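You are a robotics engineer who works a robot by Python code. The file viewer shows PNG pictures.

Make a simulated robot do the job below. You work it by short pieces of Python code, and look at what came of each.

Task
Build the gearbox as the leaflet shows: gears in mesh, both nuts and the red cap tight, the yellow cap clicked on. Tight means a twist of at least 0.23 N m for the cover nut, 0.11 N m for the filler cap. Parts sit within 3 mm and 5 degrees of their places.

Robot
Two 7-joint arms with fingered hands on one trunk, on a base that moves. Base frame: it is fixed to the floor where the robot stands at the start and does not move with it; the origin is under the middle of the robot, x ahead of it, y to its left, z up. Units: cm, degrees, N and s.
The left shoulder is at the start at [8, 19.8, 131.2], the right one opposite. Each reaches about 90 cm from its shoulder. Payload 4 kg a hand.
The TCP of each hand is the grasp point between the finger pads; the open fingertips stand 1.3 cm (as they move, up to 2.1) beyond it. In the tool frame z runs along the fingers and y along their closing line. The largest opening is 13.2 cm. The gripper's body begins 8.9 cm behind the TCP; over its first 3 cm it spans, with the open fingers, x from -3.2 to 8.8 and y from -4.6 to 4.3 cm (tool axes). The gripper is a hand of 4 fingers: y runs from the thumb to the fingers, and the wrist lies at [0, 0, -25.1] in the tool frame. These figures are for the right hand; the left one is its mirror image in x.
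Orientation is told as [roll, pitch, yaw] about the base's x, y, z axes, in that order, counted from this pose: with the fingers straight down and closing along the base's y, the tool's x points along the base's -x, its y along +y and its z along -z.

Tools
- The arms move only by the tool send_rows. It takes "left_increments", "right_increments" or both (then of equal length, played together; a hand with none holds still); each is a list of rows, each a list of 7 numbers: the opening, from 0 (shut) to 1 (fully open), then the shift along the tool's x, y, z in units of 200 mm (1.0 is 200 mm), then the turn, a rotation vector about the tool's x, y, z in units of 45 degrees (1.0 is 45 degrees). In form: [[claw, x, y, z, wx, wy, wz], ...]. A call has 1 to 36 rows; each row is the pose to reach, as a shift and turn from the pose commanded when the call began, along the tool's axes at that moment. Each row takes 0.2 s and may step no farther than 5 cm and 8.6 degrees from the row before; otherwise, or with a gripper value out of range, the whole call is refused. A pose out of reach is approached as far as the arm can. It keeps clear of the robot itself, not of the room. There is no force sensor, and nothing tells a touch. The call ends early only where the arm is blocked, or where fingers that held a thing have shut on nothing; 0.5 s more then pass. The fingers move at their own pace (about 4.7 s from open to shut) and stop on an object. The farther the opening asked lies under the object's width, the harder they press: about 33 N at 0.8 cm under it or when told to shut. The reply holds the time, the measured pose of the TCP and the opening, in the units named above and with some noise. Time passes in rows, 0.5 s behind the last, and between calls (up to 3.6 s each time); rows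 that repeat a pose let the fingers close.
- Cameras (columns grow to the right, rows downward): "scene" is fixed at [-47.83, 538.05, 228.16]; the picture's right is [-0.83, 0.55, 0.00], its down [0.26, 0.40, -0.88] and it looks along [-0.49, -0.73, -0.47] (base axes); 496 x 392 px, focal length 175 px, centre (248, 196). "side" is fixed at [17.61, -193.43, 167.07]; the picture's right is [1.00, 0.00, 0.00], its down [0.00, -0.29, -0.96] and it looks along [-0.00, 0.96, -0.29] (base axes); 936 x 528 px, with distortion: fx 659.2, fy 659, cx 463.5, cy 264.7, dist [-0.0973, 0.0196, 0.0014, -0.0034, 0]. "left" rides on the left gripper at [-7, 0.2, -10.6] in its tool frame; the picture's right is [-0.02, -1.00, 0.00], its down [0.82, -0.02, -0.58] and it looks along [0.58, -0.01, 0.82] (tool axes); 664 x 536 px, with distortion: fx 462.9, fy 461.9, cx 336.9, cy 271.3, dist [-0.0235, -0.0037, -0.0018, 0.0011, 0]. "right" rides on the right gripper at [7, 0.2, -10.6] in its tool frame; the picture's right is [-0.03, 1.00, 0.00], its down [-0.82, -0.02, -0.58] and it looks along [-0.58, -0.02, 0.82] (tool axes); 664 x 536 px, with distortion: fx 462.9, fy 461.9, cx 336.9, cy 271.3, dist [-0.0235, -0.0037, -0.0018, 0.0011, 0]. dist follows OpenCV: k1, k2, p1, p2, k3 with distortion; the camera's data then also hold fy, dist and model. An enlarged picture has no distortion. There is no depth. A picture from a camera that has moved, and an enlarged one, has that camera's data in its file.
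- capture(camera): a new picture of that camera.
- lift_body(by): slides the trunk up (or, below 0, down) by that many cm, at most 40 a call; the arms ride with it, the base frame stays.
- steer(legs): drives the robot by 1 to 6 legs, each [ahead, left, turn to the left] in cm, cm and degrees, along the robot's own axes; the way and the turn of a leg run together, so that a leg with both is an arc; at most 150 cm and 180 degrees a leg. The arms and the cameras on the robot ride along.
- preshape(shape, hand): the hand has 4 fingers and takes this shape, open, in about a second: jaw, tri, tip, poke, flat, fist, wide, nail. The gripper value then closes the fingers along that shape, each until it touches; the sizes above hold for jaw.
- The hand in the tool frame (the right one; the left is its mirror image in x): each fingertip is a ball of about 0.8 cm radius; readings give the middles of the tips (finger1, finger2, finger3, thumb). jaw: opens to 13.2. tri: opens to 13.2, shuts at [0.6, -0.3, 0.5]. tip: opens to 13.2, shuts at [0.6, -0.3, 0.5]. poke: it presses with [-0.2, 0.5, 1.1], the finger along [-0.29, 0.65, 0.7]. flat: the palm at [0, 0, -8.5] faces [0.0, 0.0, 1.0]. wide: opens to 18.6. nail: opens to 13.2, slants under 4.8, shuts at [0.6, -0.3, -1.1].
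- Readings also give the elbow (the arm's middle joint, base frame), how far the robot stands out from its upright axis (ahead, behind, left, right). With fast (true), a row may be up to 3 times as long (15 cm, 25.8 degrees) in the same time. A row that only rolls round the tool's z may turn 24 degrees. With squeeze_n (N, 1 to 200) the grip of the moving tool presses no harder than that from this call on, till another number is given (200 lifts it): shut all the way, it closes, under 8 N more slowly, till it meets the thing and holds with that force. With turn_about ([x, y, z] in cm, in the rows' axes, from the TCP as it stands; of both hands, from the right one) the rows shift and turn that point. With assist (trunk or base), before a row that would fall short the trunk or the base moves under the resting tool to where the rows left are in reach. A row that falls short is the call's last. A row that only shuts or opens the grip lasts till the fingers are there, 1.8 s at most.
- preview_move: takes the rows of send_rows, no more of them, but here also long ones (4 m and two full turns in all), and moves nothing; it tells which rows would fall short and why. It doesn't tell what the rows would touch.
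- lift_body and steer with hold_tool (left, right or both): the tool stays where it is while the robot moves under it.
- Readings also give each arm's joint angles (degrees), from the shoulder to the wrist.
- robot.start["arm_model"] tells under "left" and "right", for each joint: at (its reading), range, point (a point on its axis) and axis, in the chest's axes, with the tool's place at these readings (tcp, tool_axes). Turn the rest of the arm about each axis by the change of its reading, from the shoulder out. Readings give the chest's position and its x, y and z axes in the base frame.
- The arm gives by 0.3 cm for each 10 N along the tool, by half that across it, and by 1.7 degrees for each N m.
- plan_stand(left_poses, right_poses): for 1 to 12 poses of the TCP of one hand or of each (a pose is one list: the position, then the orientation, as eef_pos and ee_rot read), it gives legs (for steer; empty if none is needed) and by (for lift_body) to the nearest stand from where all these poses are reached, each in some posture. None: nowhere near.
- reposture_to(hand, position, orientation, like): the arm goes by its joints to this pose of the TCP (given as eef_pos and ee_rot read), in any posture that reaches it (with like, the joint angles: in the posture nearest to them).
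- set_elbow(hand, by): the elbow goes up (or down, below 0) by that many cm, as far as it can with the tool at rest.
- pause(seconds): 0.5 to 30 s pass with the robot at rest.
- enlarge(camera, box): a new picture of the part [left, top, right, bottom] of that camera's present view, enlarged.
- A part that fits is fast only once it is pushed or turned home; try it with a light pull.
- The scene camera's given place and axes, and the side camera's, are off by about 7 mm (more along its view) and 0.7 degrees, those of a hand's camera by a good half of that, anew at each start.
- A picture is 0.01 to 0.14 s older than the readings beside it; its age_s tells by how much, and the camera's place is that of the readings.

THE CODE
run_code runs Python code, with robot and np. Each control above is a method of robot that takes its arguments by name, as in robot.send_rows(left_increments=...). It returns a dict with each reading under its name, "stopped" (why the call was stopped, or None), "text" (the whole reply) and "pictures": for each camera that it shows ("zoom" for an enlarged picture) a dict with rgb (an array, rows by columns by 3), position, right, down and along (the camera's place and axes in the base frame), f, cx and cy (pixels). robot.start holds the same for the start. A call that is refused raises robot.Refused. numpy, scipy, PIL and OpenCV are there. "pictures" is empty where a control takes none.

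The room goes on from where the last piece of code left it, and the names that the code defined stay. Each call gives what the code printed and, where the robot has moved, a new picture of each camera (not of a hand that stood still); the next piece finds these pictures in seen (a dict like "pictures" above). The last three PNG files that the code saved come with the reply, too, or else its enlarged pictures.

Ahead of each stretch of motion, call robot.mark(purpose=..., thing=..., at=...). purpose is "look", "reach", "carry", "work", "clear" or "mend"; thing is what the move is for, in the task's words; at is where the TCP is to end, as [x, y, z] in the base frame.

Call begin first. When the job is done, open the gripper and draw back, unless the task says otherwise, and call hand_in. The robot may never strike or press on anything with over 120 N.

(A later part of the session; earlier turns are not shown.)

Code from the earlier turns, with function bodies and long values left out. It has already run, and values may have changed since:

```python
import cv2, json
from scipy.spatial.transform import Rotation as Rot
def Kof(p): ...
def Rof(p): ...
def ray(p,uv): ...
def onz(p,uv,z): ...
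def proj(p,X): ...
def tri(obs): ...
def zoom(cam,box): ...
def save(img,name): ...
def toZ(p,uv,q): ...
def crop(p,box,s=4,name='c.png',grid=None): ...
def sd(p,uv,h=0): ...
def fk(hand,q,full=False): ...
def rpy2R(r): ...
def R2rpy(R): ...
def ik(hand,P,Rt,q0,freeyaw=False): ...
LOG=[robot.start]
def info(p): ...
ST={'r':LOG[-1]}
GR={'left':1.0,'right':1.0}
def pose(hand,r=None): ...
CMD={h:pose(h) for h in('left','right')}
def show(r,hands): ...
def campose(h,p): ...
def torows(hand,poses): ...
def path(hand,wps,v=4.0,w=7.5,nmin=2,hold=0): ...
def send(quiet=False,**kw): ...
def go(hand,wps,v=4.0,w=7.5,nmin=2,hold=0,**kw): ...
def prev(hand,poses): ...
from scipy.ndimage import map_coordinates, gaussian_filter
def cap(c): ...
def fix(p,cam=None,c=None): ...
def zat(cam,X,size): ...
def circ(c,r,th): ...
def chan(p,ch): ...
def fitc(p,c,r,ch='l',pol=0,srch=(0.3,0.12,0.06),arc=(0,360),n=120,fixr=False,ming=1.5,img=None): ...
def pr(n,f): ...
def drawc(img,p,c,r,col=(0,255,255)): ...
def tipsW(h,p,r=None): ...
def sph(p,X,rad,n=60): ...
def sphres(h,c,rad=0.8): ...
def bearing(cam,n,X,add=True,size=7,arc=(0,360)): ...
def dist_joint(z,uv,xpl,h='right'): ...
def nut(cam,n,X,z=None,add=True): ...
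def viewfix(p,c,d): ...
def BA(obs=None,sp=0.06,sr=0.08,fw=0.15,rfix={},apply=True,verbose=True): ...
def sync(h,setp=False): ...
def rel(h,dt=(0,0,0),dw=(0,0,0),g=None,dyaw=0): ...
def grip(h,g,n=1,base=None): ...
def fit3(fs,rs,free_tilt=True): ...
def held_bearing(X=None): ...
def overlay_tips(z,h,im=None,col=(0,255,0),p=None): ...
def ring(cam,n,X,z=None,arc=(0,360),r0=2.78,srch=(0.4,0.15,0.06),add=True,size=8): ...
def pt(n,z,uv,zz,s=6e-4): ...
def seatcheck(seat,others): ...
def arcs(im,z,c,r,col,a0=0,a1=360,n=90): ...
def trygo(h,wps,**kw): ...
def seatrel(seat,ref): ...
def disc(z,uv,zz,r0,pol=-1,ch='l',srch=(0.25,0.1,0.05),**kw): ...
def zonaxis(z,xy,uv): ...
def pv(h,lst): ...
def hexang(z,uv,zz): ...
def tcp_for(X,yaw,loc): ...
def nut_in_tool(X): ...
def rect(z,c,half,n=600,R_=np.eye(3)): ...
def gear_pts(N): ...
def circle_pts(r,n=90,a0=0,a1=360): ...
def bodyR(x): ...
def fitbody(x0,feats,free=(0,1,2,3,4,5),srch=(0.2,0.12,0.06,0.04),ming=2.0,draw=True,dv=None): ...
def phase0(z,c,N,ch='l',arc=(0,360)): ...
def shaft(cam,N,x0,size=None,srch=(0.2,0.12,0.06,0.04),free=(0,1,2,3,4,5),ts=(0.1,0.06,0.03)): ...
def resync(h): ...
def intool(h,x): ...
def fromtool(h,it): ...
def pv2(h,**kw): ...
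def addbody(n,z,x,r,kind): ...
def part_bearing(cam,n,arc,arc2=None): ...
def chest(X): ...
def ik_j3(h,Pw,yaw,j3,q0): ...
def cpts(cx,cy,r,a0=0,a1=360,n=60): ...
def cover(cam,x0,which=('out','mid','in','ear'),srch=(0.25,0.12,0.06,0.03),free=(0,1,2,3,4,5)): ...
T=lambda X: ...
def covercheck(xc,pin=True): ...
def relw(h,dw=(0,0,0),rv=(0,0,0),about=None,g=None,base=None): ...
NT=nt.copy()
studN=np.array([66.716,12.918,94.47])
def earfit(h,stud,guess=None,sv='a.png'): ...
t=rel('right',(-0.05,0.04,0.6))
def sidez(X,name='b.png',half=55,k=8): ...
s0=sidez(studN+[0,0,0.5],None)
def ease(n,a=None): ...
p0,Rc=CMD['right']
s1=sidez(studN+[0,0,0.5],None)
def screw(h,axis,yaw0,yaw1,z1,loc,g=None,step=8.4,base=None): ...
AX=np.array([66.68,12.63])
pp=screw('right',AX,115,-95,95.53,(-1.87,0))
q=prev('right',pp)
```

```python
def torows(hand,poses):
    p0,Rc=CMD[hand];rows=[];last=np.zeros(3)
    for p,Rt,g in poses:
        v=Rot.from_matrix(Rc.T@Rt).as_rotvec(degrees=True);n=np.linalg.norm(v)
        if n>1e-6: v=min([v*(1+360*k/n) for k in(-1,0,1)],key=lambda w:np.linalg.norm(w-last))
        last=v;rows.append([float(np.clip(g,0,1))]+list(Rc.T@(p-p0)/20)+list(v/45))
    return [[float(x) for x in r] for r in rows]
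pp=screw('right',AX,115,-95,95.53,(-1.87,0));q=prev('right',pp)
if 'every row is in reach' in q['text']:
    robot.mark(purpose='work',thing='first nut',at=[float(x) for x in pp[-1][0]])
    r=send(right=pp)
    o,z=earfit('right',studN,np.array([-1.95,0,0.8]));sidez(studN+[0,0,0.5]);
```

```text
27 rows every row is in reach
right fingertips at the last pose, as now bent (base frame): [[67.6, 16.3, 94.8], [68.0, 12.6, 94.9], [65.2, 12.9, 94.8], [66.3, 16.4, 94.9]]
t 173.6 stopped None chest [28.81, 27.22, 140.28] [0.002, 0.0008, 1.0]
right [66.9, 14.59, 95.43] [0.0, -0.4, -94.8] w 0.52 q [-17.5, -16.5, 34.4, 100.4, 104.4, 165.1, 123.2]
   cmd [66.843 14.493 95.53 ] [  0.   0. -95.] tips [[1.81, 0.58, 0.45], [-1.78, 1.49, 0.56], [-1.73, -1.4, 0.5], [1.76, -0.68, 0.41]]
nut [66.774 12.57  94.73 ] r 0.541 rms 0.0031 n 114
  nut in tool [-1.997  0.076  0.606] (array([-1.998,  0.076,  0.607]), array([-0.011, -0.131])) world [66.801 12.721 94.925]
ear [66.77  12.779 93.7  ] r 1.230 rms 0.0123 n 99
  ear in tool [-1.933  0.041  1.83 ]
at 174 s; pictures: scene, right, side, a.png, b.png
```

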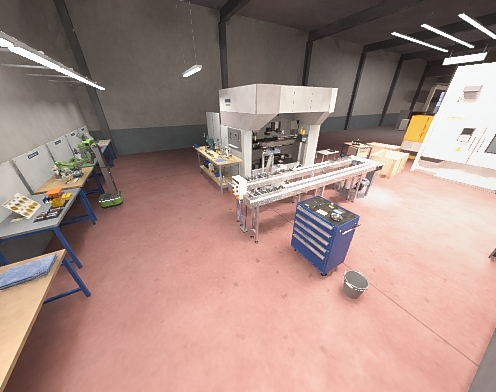

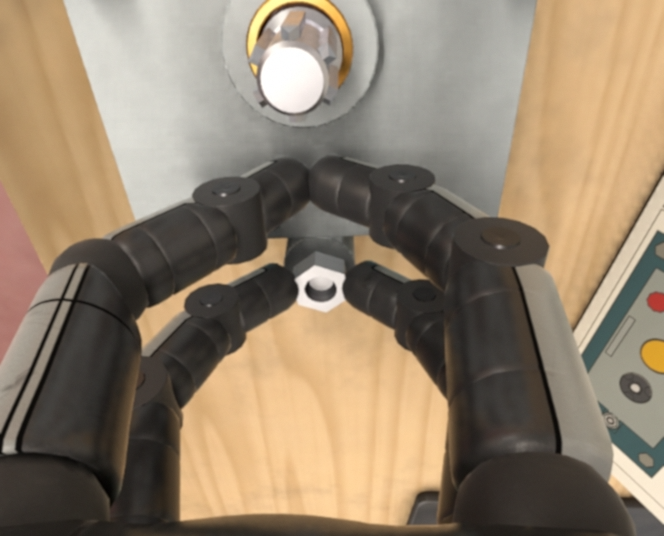

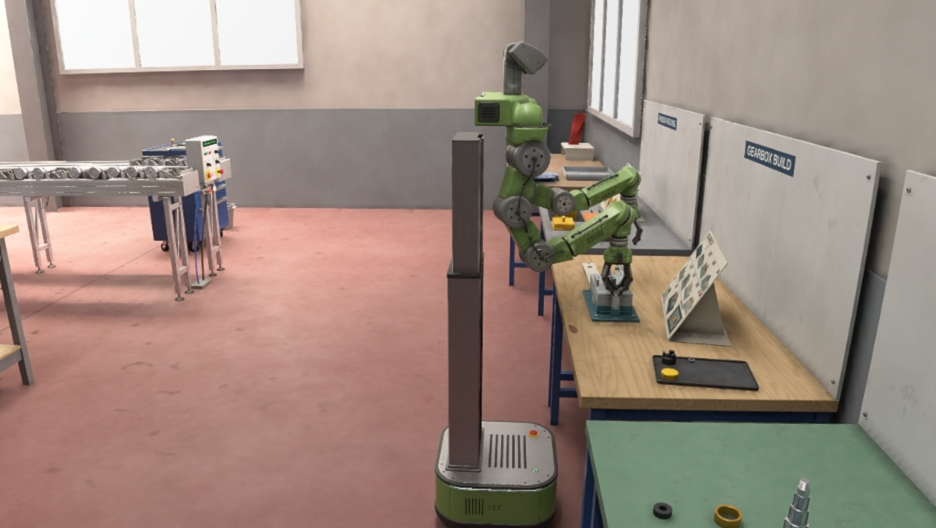

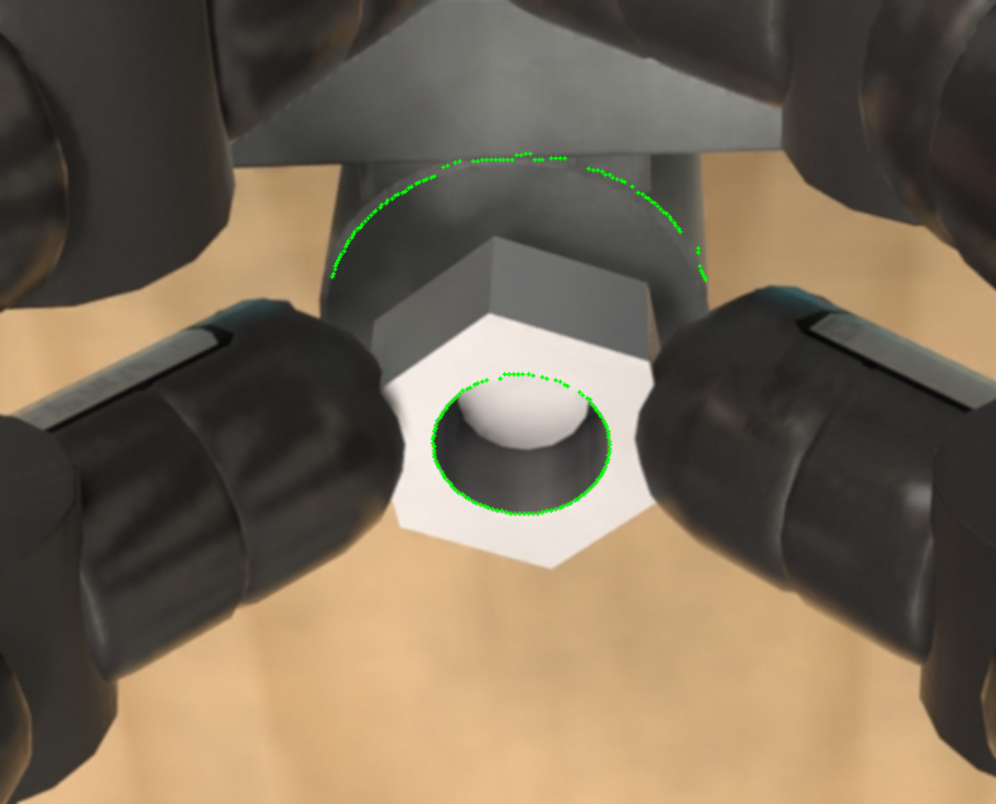

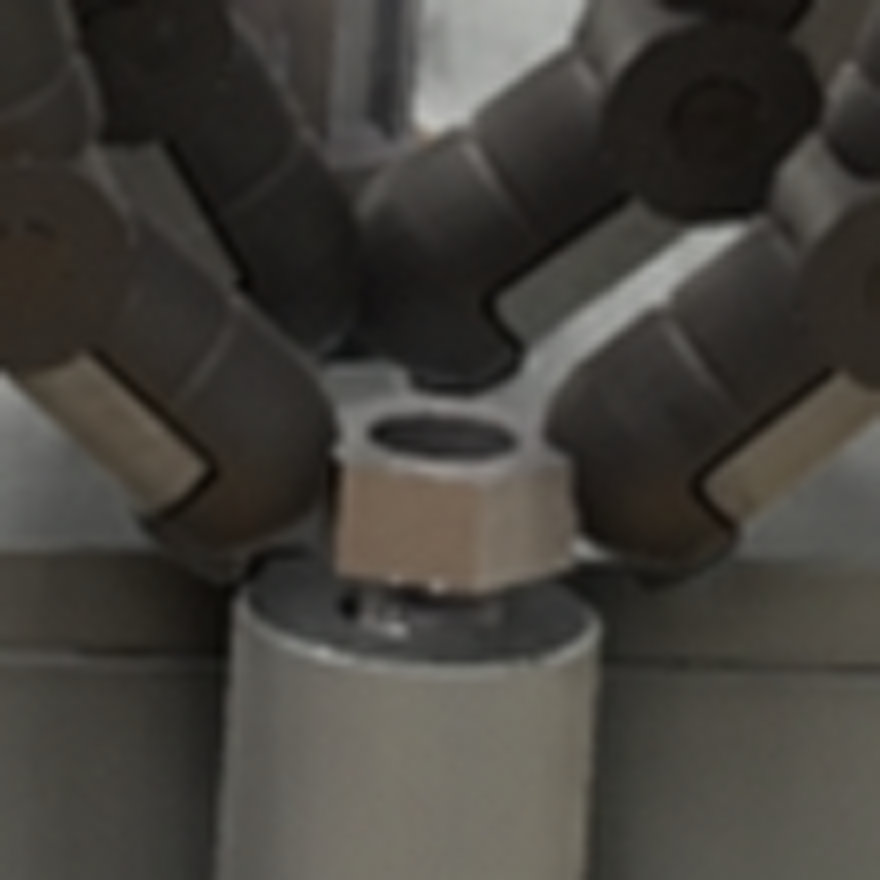

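```python
def hexfit(z,c,im=None,af=1.7):
    """angle (mod 60) of a corner of the hexagon whose top centre is c"""
    pf=fix(z);I=gaussian_filter(z['rgb'].astype(float),(1,1,0));best=[]
    for a in np.arange(0,60,0.5):
        s=0
        for k in range(6):
            t=np.radians(a+30+60*k);nv=np.array([np.cos(t),np.sin(t),0]);tv=np.array([-np.sin(t),np.cos(t),0]);L=np.linspace(-.45,.45,19)[:,None]*tv
            U=[proj(pf,c+nv*(af/2+d)+L) for d in(-0.03,0.03)]
            V=[np.stack([map_coordinates(I[...,j],[u[:,1],u[:,0]],order=1,mode='nearest') for j in range(3)],1) for u in U]
            s+=np.minimum(np.linalg.norm(V[0]-V[1],axis=1),60).sum()
        best.append(s)
    best=np.array(best);best=gaussian_filter(best,3,mode='wrap');a=0.5*best.argmax()
    if im is not None:
        for k in range(6):
            t=np.radians(a+60*k);u=np.ravel(proj(pf,c+af/np.sqrt(3)*np.array([np.cos(t),np.sin(t),0])));cv2.circle(im,(int(u[0]),int(u[1])),2,(255,0,0),-1)
    return a
def nutlook(h,stud,ztop,sv='a.png'):
    z=zat(h,stud+[0,0,0.3],6);im=z['rgb'].copy();a,b=campose(h,z);cd=np.degrees(np.arctan2(*(np.array(z['position'])-stud)[[1,0]]))
    fn=fitc(z,[stud[0],stud[1],ztop],0.53,'l',1,srch=(0.3,0.08,0.04),img=im,ming=2,arc=(cd+65,cd+295));c=fn['c'];ang=hexfit(z,c,im);yaw=R2rpy(b)[2]
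    # depth of the stud's top under the nut's top
    pf=fix(z);I=gaussian_filter(z['rgb'].astype(float).mean(2),1);ds=np.arange(-0.1,0.7,0.005);th=np.radians(cd+180+np.linspace(-25,25,15));sc=[]
    for d in ds:
        U=[proj(pf,circ(c-[0,0,d],rr,th)) for rr in(0.385,0.415)];sc.append(np.mean(map_coordinates(I,[U[0][:,1],U[0][:,0]],order=1)-map_coordinates(I,[U[1][:,1],U[1][:,0]],order=1)))
    d=ds[np.argmax(sc)];arcs(im,z,c-[0,0,d],0.4,(255,255,0),cd+150,cd+210,8)
    print('nut',c,'r %.3f'%fn['r'],'in tool',b.T@(c-a),'corner %.1f yaw %.2f lag %.1f'%(ang,yaw,(ang-yaw+30)%60-30),'stud depth %.3f'%d,'cmd-axis',(CMD[h][0]+c-a)[:2])
    if sv: save(cv2.resize(im,None,fx=1.3,fy=1.3),sv)
    return dict(c=c,t=b.T@(c-a),ang=ang,yaw=yaw,d=d,ax=(CMD[h][0]+c-a)[:2],z=z,im=im)
def torows(hand,poses,about=None):
    p0,Rc=CMD[hand];rows=[];last=np.zeros(3);ab=np.zeros(3) if about is None else np.array(about,float)
    for p,Rt,g in poses:
        v=Rot.from_matrix(Rc.T@Rt).as_rotvec(degrees=True);n=np.linalg.norm(v)
        if n>1e-6: v=min([v*(1+360*k/n) for k in(-1,0,1)],key=lambda w:np.linalg.norm(w-last))
        last=v;rows.append([float(np.clip(g,0,1))]+list(np.round(Rc.T@(p+Rt@ab-p0-Rc@ab)/20,9))+list(np.round(v/45,9)))
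    return [[float(x) for x in r] for r in rows]
def send(quiet=False,**kw):
    args={k:v for k,v in kw.items() if k not in('left','right')};hs=[h for h in('left','right') if kw.get(h)]
    n=max(len(kw[h]) for h in hs)
    for h in hs: kw[h]=list(kw[h])+[kw[h][-1]]*(n-len(kw[h]))
    for i in range(0,n,36):
        for h in hs: args[h+'_increments']=torows(h,kw[h][i:i+36],kw.get('turn_about'))
        r=robot.send_rows(**args);LOG.append(r);ST['r']=r
        for h in hs:
            l=kw[h][i:i+36][-1];CMD[h]=(np.array(l[0]),l[1]);GR[h]=float(np.clip(l[2],0,1))
        if r['stopped']:
            print(r['text']);break
    if not quiet or r['stopped']: show(r,hs)
    return r
def swing(h,axis,yaw0,yaw1,z1,loc,g=2.7,lift=2.3,step=20):
    """open, rise, roll back about the nut's axis, come down again"""
    p0,R0_=CMD[h];f=lambda y,z:(np.r_[axis[:2],z]-rpy2R([0,0,y])@np.r_[loc[:2],0],rpy2R([0,0,y]),g/13.2)
    out=[(p0,R0_,g/13.2)];zt=p0[2]+lift
    out+=[f(yaw0+2,p0[2]+lift*.3),f(yaw0+8,p0[2]+lift*.75),f(yaw0+16.4,zt)]
    ya,yb=yaw0+16.4,yaw1-16.4;n=int(np.ceil((yb-ya)/step+0.6));w=np.ones(n);w[[0,-1]]=0.7
    out+=[f(y,zt) for y in ya+(yb-ya)*np.cumsum(w)/w.sum()]
    out+=[f(yaw1-8,z1+(zt-z1)*.65),f(yaw1-2,z1+(zt-z1)*.22),f(yaw1,z1)]
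    return out
o=nutlook('right',studN,94.9);print(ST['r']['right_elbow'] if 'right_elbow' in ST['r'] else [k for k in ST['r']])
```

```text
nut [66.797 12.7   94.9  ] r 0.532 in tool [-2.018  0.074  0.631] corner 33.5 yaw -94.82 lag 8.3 stud depth 0.480 cmd-axis [66.746 12.471]
[38.79, 7.79, 108.9]
at 174 s; pictures: a.png
```

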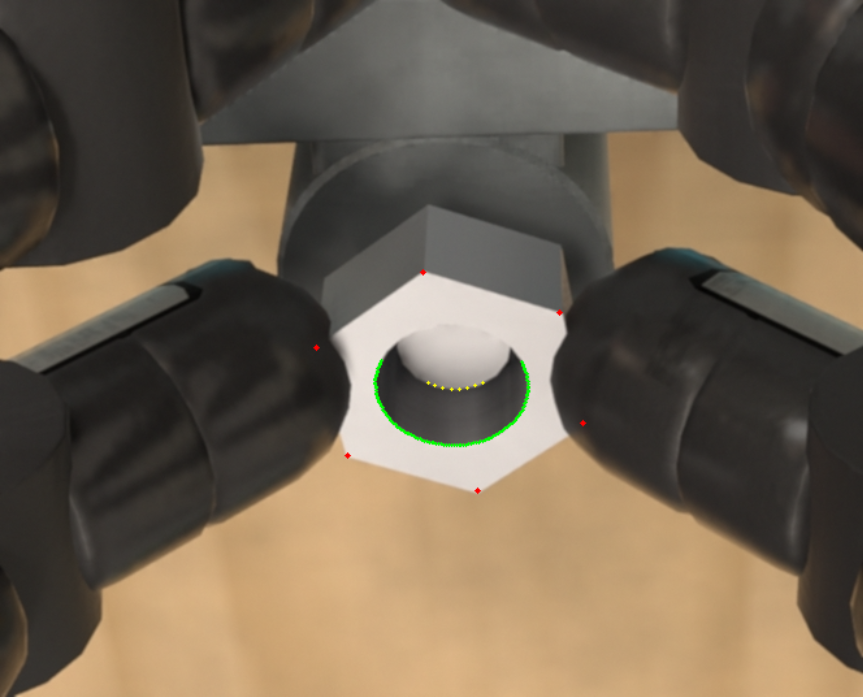

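```python
LOC=np.array([-1.82,0,0]);AX=np.array([66.69,12.57])
p1=screw('right',AX,-95,-111,95.53,LOC)
sv=CMD['right'];CMD['right']=p1[-1][:2];p2=swing('right',AX,-111,197,95.53,LOC);CMD['right']=sv
q=robot.preview_move(right_increments=torows('right',p1+p2));print(len(p1+p2),q['text'][:300])
if 'every row is in reach' in q['text']:
    robot.mark(purpose='work',thing='first nut',at=[float(x) for x in p2[-1][0]])
    r=send(right=p1+p2,turn_about=[float(x) for x in LOC])
    o=nutlook('right',studN,94.9);sidez(studN+[0,0,0.5]);
```

```text
24 every row is in reach
right fingertips at the last pose, as now bent (base frame): [[70.3, 13.1, 94.9], [67.1, 11.2, 94.8], [66.3, 14.0, 94.8], [69.9, 14.3, 95.0]]
Traceback (most recent call last):
  File "code97", line 7, in <module>
    r=send(right=p1+p2,turn_about=[float(x) for x in LOC])
  File "code96", line 41, in send
    r=robot.send_rows(**args);LOG.append(r);ST['r']=r
Refused: row 7 steps farther than a row can; nothing moved
at 174 s; pictures: scene, side
```

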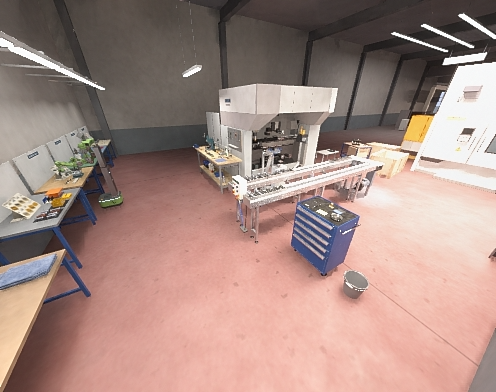

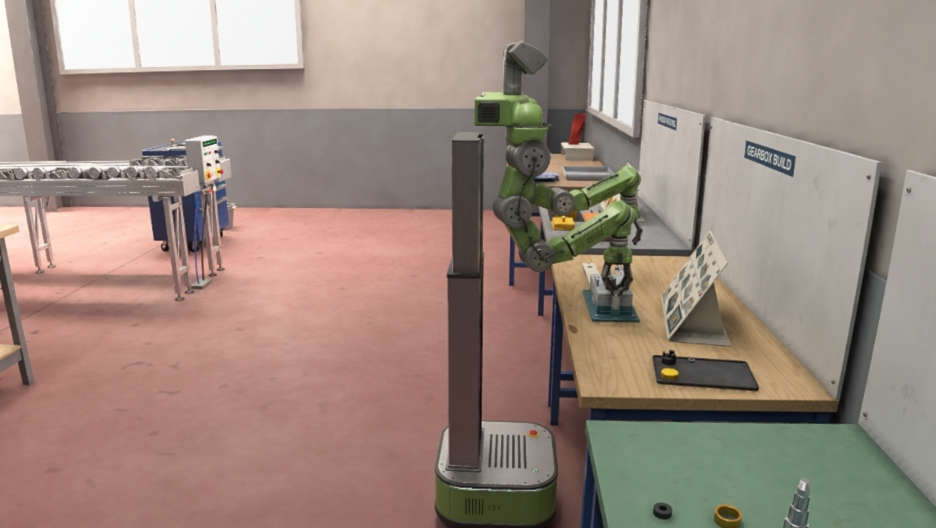

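```python
def swing(h,axis,yaw0,yaw1,z1,loc,g=2.7,lift=0.6,step=21,base=None,mid=None):
    """open, centre the hand over the nut, roll back, bring the pinch to the nut again"""
    p0,R0_=(base or CMD[h])[:2];R=lambda y:rpy2R([0,0,y]);G=g/13.2
    pm=np.r_[(axis if mid is None else mid)[:2],p0[2]+lift];f=lambda y,z:np.r_[axis[:2],z]-R(y)@np.r_[loc[:2],0]
    out=[(p0,R0_,G)]+[((f(yaw0+d,p0[2]) if mid is None else p0)*(1-k)+pm*k,R(yaw0+d),G) for d,k in((2,.25),(8,.7),(16.4,1))]
    ya,yb=yaw0+16.4,yaw1-16.4;n=int(np.ceil((yb-ya)/step+0.6));w=np.ones(n);w[[0,-1]]=0.7
    out+=[(pm,R(y),G) for y in ya+(yb-ya)*np.cumsum(w)/w.sum()]
    out+=[(f(yaw1-d,z1)*(1-k)+pm*k,R(yaw1-d),G) for d,k in((8,.7),(2,.25),(0,0))]
    return out
p1=screw('right',AX,-95,-111,95.53,LOC);p2=swing('right',AX,-111,197,95.53,LOC,base=p1[-1])
q=robot.preview_move(right_increments=torows('right',p1+p2));print(len(p1+p2),q['text'][:300])
if 'every row is in reach' in q['text']:
    robot.mark(purpose='work',thing='first nut',at=[float(x) for x in p2[-1][0]])
    r=send(right=p1+p2)
    o=nutlook('right',studN,94.9);sidez(studN+[0,0,0.5]);
```

```text
23 every row is in reach
right fingertips at the last pose, as now bent (base frame): [[70.3, 13.1, 94.9], [67.1, 11.2, 94.8], [66.3, 14.0, 94.8], [69.9, 14.3, 95.0]]
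t 179.2 stopped None chest [28.76, 27.25, 140.09] [0.0019, 0.0005, 1.0]
right [68.47, 13.09, 95.36] [0.1, -0.1, -163.0] w 2.63 q [-14.2, -41.9, 86.1, 57.2, 134.9, 126.8, -141.4]
   cmd [68.43  13.102 95.53 ] [   0.    0. -163.] tips [[1.83, 2.12, 0.69], [-1.78, 2.21, 0.53], [-1.82, -2.12, 0.48], [1.77, -2.07, 0.51]]
nut [66.561 12.664 94.9  ] r 0.533 in tool [-1.933 -0.163  0.686] corner 17.5 yaw -162.85 lag 0.3 stud depth 0.465 cmd-axis [66.532 12.685]
at 179 s; pictures: scene, right, side, a.png, b.png
```

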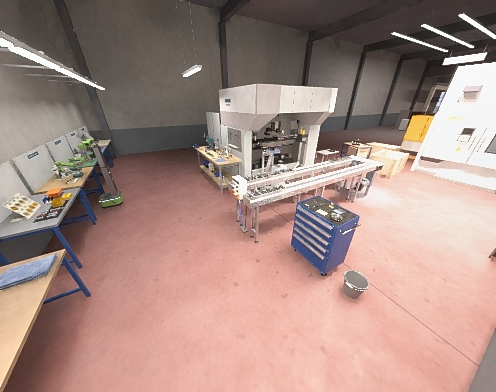

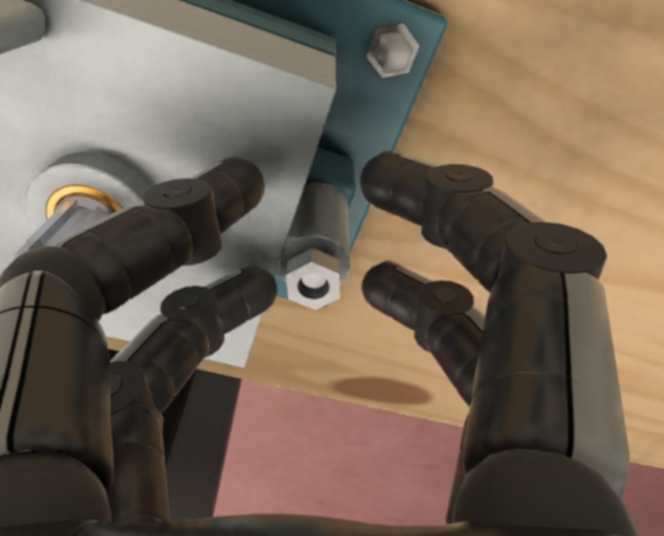

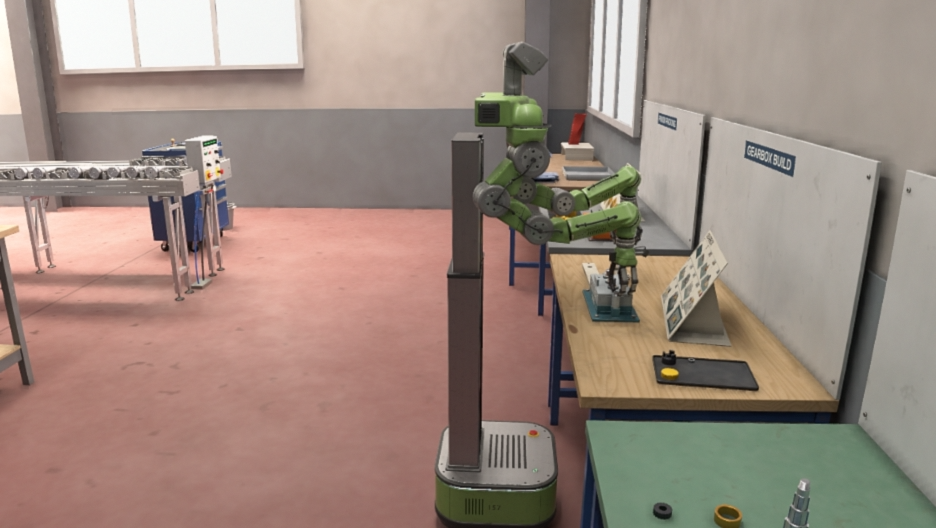

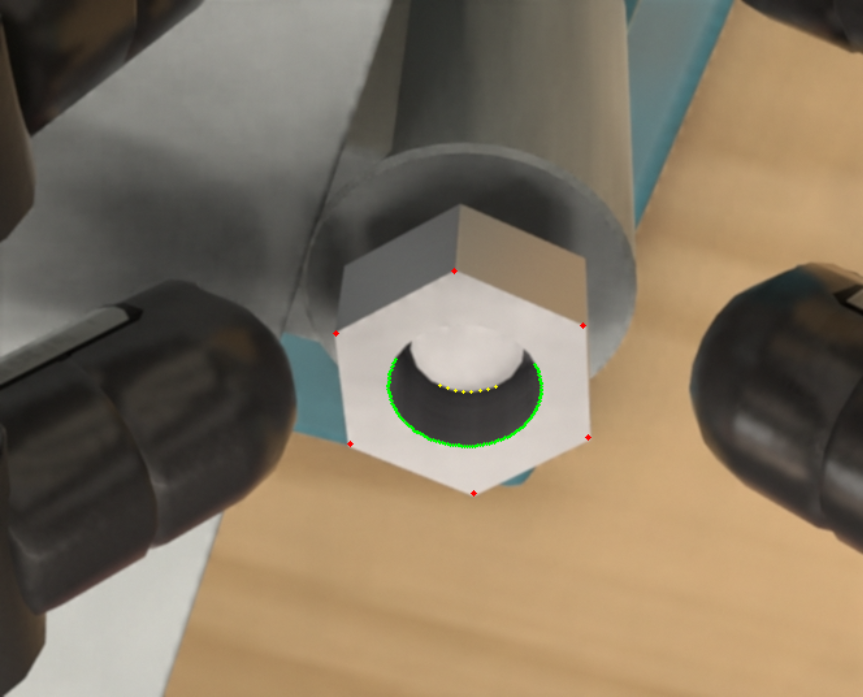

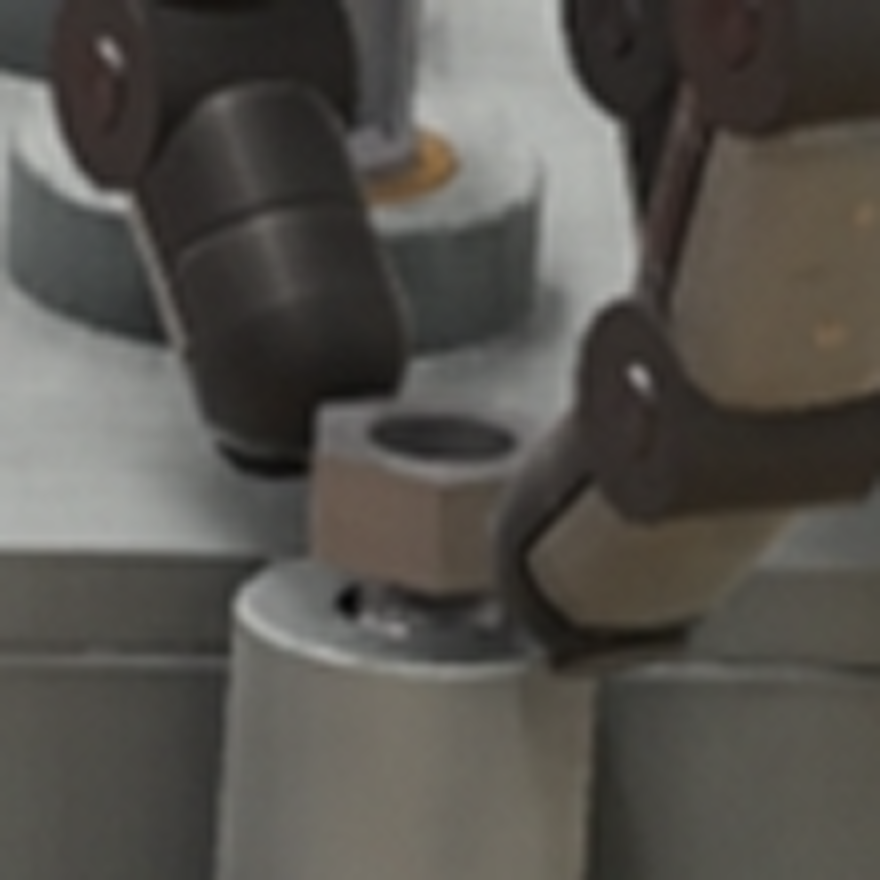

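```python
AX=np.array([66.62,12.64])
def regrip(h,axis,yaw,z,loc):
    R_=rpy2R([0,0,yaw]);p=np.r_[axis[:2],z]-R_@np.r_[loc[:2],0];return [(p,R_,GR[h]),(p,R_,0.)]
p0=regrip('right',AX,197,95.40,LOC);p1=screw('right',AX,197,45,95.34,LOC,g=0,base=p0[-1])
robot.mark(purpose='work',thing='first nut',at=[float(x) for x in p1[-1][0]])
r=send(right=p0+p1,squeeze_n=18);o=nutlook('right',studN,94.84)
if abs(o['ang']-o['yaw']%60)<15 and not r['stopped']:
    AX=np.array([66.66,12.60]);p1=screw('right',AX,45,-108,95.28,LOC)
    robot.mark(purpose='work',thing='first nut',at=[float(x) for x in p1[-1][0]])
    r=send(right=p1);o=nutlook('right',studN,94.78,'c.png')
sidez(studN+[0,0,0.5]);
```

```text
t 184.9 stopped None chest [28.74, 27.26, 140.09] [0.0018, 0.0005, 1.0]
right [65.28, 11.45, 95.29] [-0.2, 0.1, 44.8] w 1.02 q [-12.3, -35.8, 60.7, 86.1, 122.6, 144.1, -3.6]
   cmd [65.333 11.353 95.34 ] [ 0.  0. 45.] tips [[1.85, 0.44, 0.29], [-1.77, 1.38, 0.48], [-1.8, -1.42, 0.55], [1.75, -0.9, 0.34]]
nut [66.899 12.904 94.84 ] r 0.529 in tool [-1.955  0.01   0.429] corner 51.0 yaw 45.05 lag 5.9 stud depth 0.410 cmd-axis [66.707 12.744]
t 189.4 stopped None chest [28.81, 27.26, 140.6] [0.0023, 0.0008, 1.0]
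right [67.12, 14.31, 95.21] [-0.1, -0.4, -108.2] w 0.93 q [-16.9, -13.8, 29.7, 102.3, 104.8, 164.7, 136.4]
   cmd [67.222 14.331 95.28 ] [   0.    0. -108.] tips [[1.79, 0.62, 0.33], [-1.81, 1.43, 0.56], [-1.8, -1.42, 0.55], [1.79, -0.87, 0.28]]
nut [66.689 12.555 94.78 ] r 0.528 in tool [-1.816  0.102  0.482] corner 17.0 yaw -108.08 lag 5.1 stud depth 0.345 cmd-axis [66.754 12.57 ]
at 190 s; pictures: scene, right, side, a.png, c.png, b.png
```

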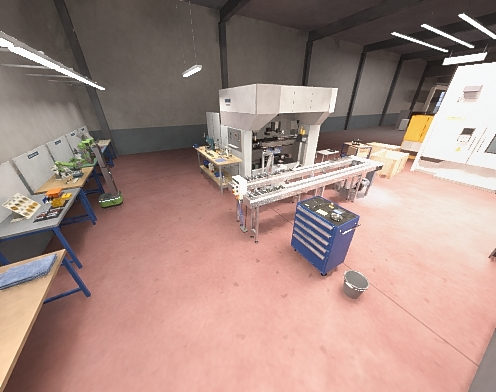

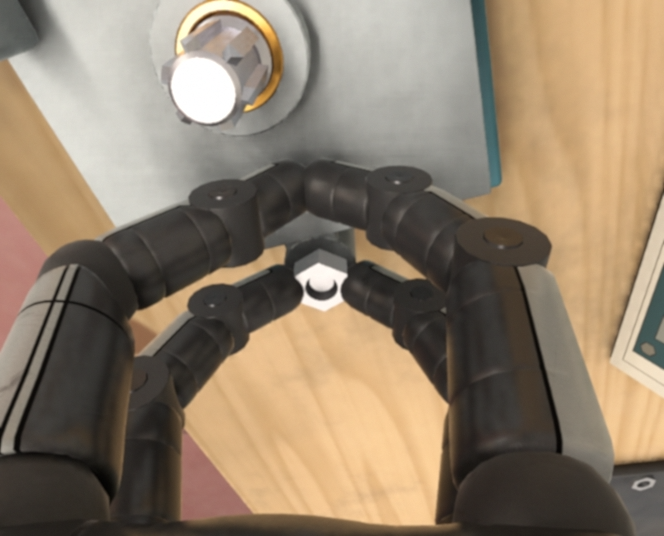

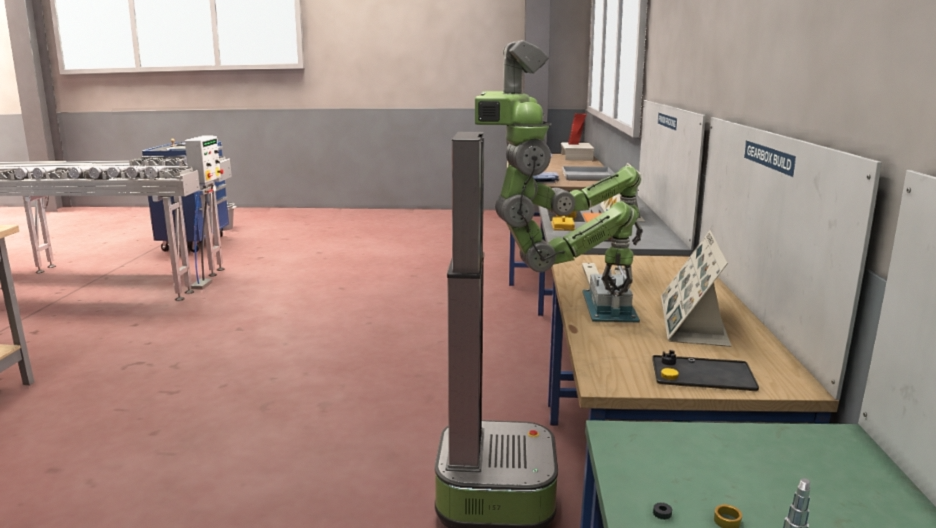

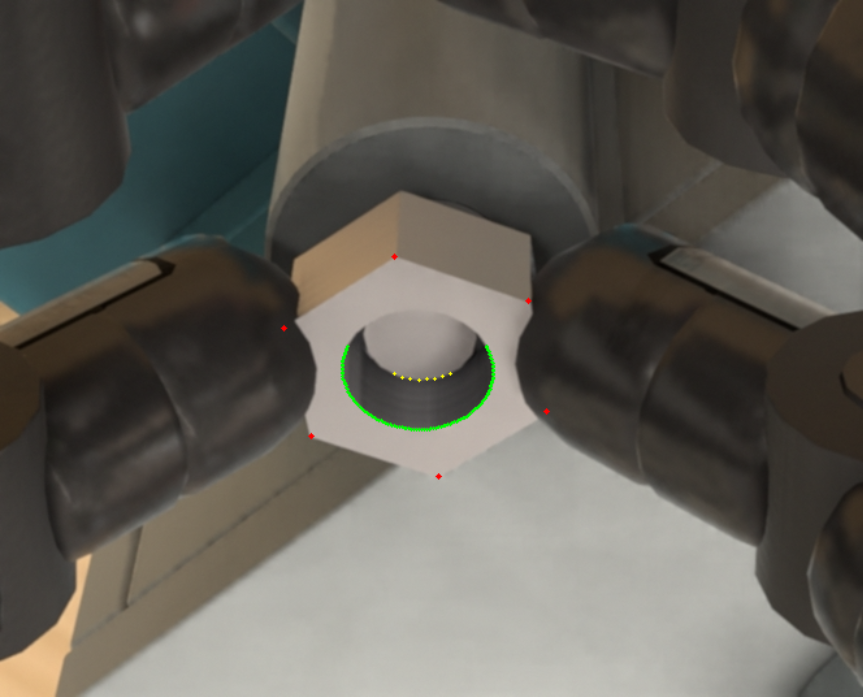

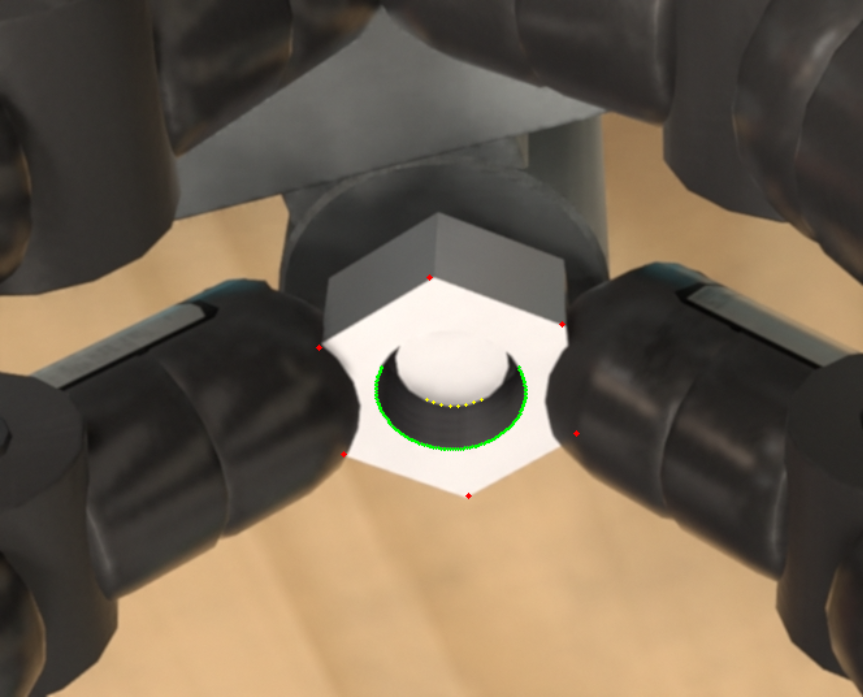

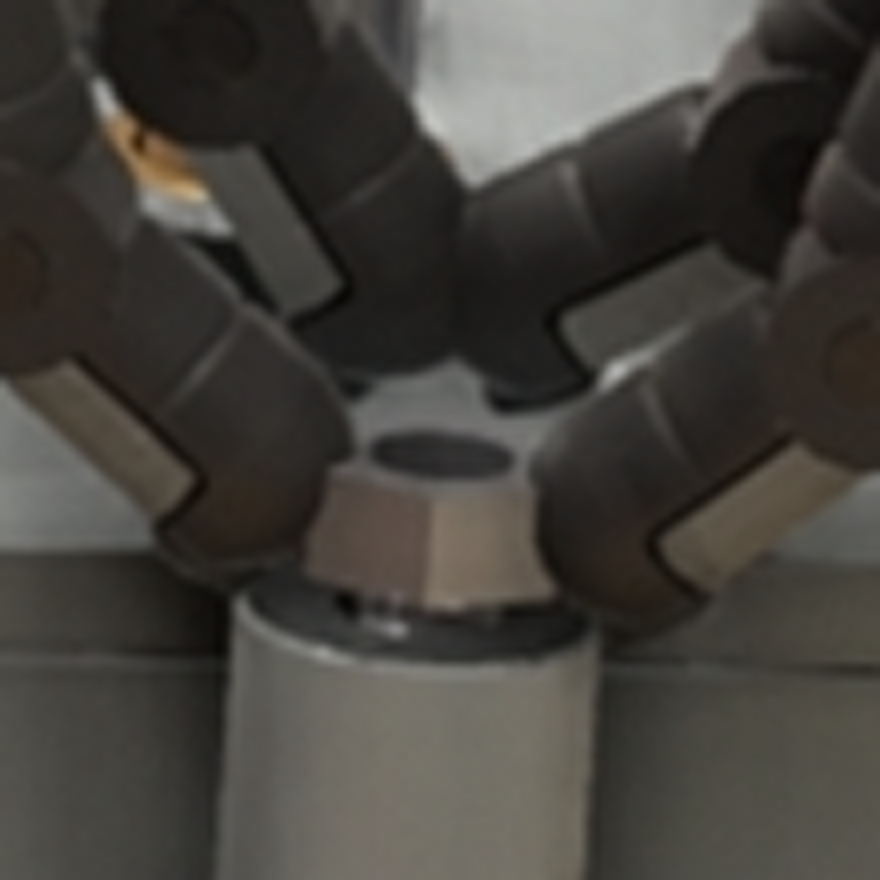

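```python
def strokeN(yawa,ztop,zc=95.25,sq=18,ends=(45,-108)):
    global o,r
    y0=R2rpy(CMD['right'][1])[2];A0=np.array([66.62,12.64])
    p2=swing('right',A0,y0,yawa,zc,LOC)
    robot.mark(purpose='work',thing='first nut',at=[float(x) for x in p2[-1][0]])
    r=send(right=p2,quiet=True);o=nutlook('right',studN,ztop,None)
    if r['stopped']: return
    ax=(A0+o['ax'])/2;p0=regrip('right',ax,yawa,zc,LOC);y=yawa
    if np.linalg.norm(ax-A0)<0.06: p0=grip('right',0)
    for i,e in enumerate(ends):
        p1=screw('right',[66.68,12.64] if e>-30 else [66.7,12.58],y,e,zc,LOC,g=0,base=p0[-1] if p0 else None);ztop-=(y-e)/2400
        robot.mark(purpose='work',thing='first nut',at=[float(x) for x in p1[-1][0]])
        r=send(right=p0+p1,squeeze_n=sq);d0=o['d'];o=nutlook('right',studN,ztop,'ac'[i%2]+'.png');p0=[]
        if r['stopped'] or abs((o['ang']-o['yaw']+30)%60-30)>12 or d0-o['d']<(y-e)/2400-0.022: print('lagging');break
        y=e
    sidez(studN+[0,0,0.5])
strokeN(197,94.78)
```

```text
nut [66.794 12.702 94.78 ] r 0.529 in tool [-1.738  0.176  0.407] corner 15.0 yaw -162.77 lag -2.2 stud depth 0.335 cmd-axis [66.752 12.487]
t 201.0 stopped None chest [28.73, 27.25, 141.0] [0.0017, 0.0006, 1.0]
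right [65.42, 11.48, 95.17] [-0.1, 0.2, 44.9] w 0.62 q [-12.3, -34.5, 57.7, 87.1, 124.0, 142.4, -2.3]
   cmd [65.393 11.353 95.25 ] [ 0.  0. 45.] tips [[1.88, 0.64, 0.43], [-1.86, 1.39, 0.62], [-1.77, -1.51, 0.49], [1.83, -0.66, 0.43]]
nut [66.867 12.967 94.717] r 0.533 in tool [-2.036 -0.021  0.564] corner 55.5 yaw 45.07 lag 10.4 stud depth 0.280 cmd-axis [66.846 12.778]
t 205.5 stopped None chest [28.75, 27.25, 141.0] [0.0019, 0.0006, 1.0]
right [67.26, 14.36, 95.12] [0.1, 0.1, -107.8] w 0.62 q [-16.6, -11.1, 24.0, 105.6, 105.1, 164.6, 135.9]
   cmd [67.262 14.311 95.25 ] [   0.    0. -108.] tips [[1.88, 0.64, 0.43], [-1.7, 1.49, 0.57], [-1.77, -1.51, 0.49], [1.83, -0.66, 0.43]]
nut [66.686 12.656 94.653] r 0.530 in tool [-1.803  0.018  0.611] corner 20.0 yaw -107.76 lag 7.8 stud depth 0.215 cmd-axis [66.732 12.588]
at 206 s; pictures: scene, right, side, a.png, c.png, b.png
```

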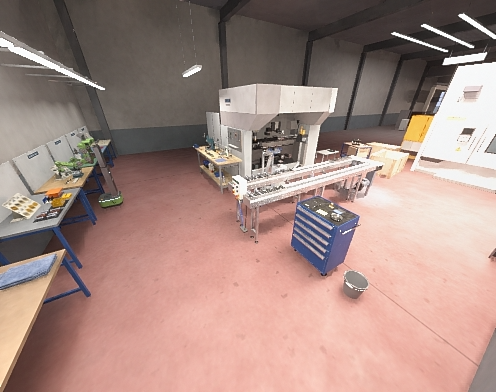

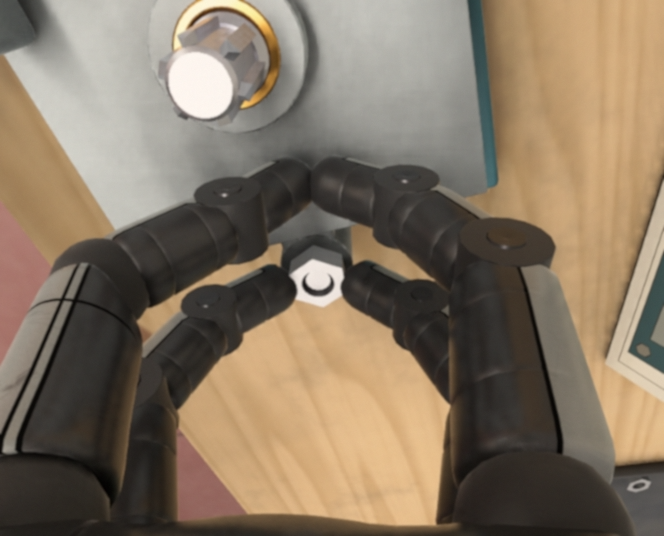

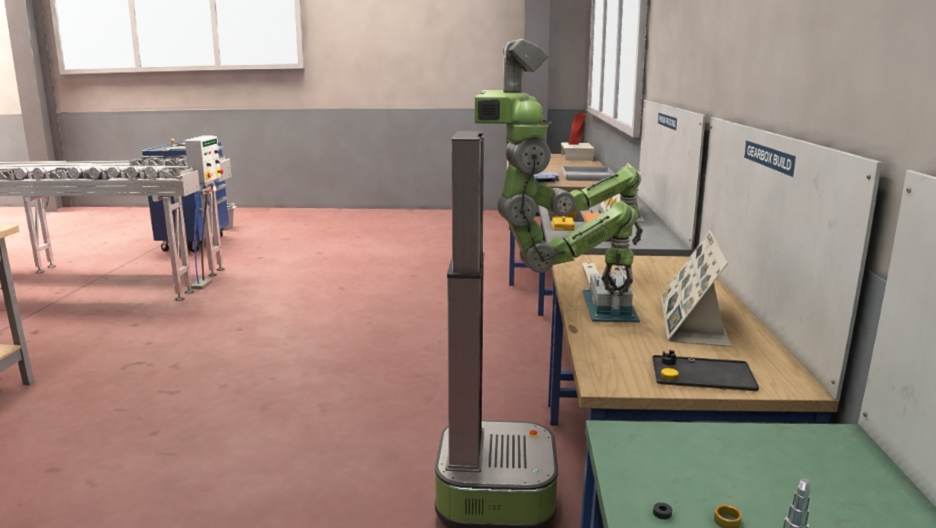

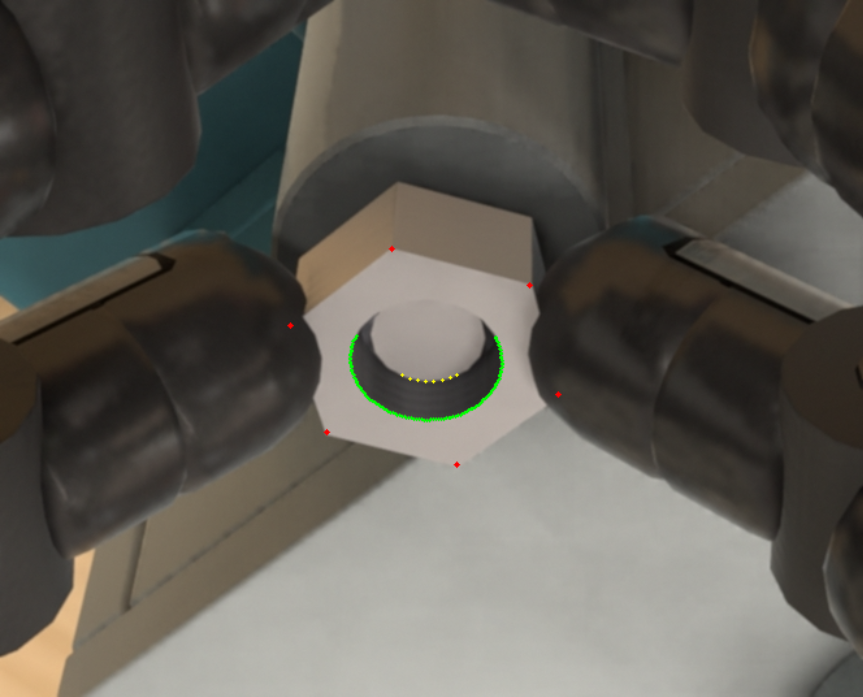

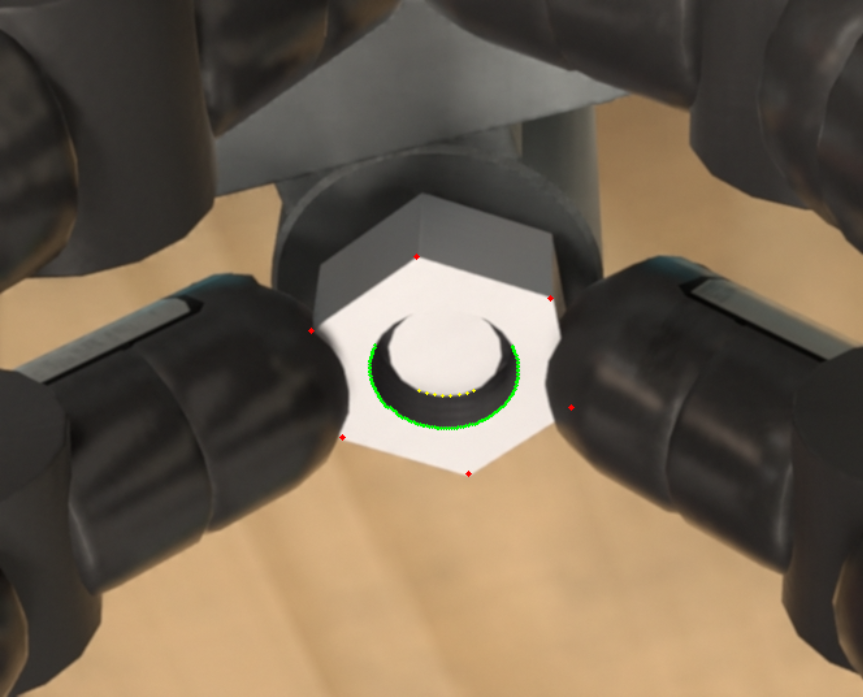

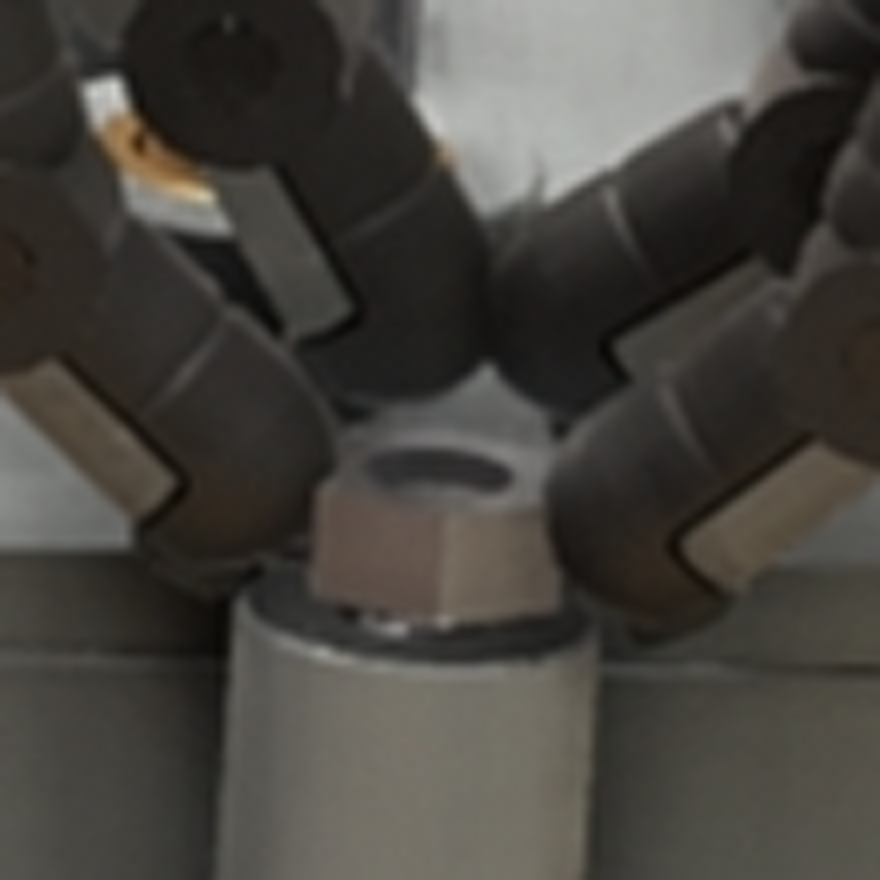

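```python
strokeN(198,94.65,zc=95.22,sq=35,ends=(45,-108))
```

```text
nut [66.697 12.639 94.65 ] r 0.531 in tool [-1.705  0.075  0.523] corner 19.5 yaw -161.96 lag 1.5 stud depth 0.215 cmd-axis [66.752 12.6  ]
t 217.2 stopped None chest [28.71, 27.23, 141.51] [0.0017, 0.0005, 1.0]
right [65.44, 11.4, 94.98] [-0.1, 0.1, 45.0] w 0.68 q [-12.2, -34.4, 57.2, 86.6, 125.2, 140.9, -1.2]
   cmd [65.393 11.353 95.22 ] [ 0.  0. 45.] tips [[1.83, 0.42, 0.4], [-1.76, 1.45, 0.47], [-1.86, -1.61, 0.47], [1.83, -0.85, 0.46]]
nut [66.857 12.807 94.586] r 0.527 in tool [-1.937 -0.032  0.485] corner 56.5 yaw 45.04 lag 11.5 stud depth 0.160 cmd-axis [66.784 12.701]
t 221.5 stopped None chest [28.77, 27.27, 141.46] [0.0021, 0.0007, 1.0]
right [67.31, 14.31, 94.99] [-0.3, -0.2, -108.0] w 0.61 q [-16.8, -11.1, 24.3, 104.3, 106.8, 162.7, 137.9]
   cmd [67.262 14.311 95.22 ] [   0.    0. -108.] tips [[1.83, 0.42, 0.4], [-1.76, 1.52, 0.53], [-1.83, -1.43, 0.49], [1.83, -0.85, 0.46]]
nut [66.803 12.569 94.523] r 0.534 in tool [-1.873  0.002  0.774] corner 22.0 yaw -107.77 lag 9.8 stud depth 0.085 cmd-axis [66.687 12.523]
at 222 s; pictures: scene, side, a.png, c.png, b.png
```

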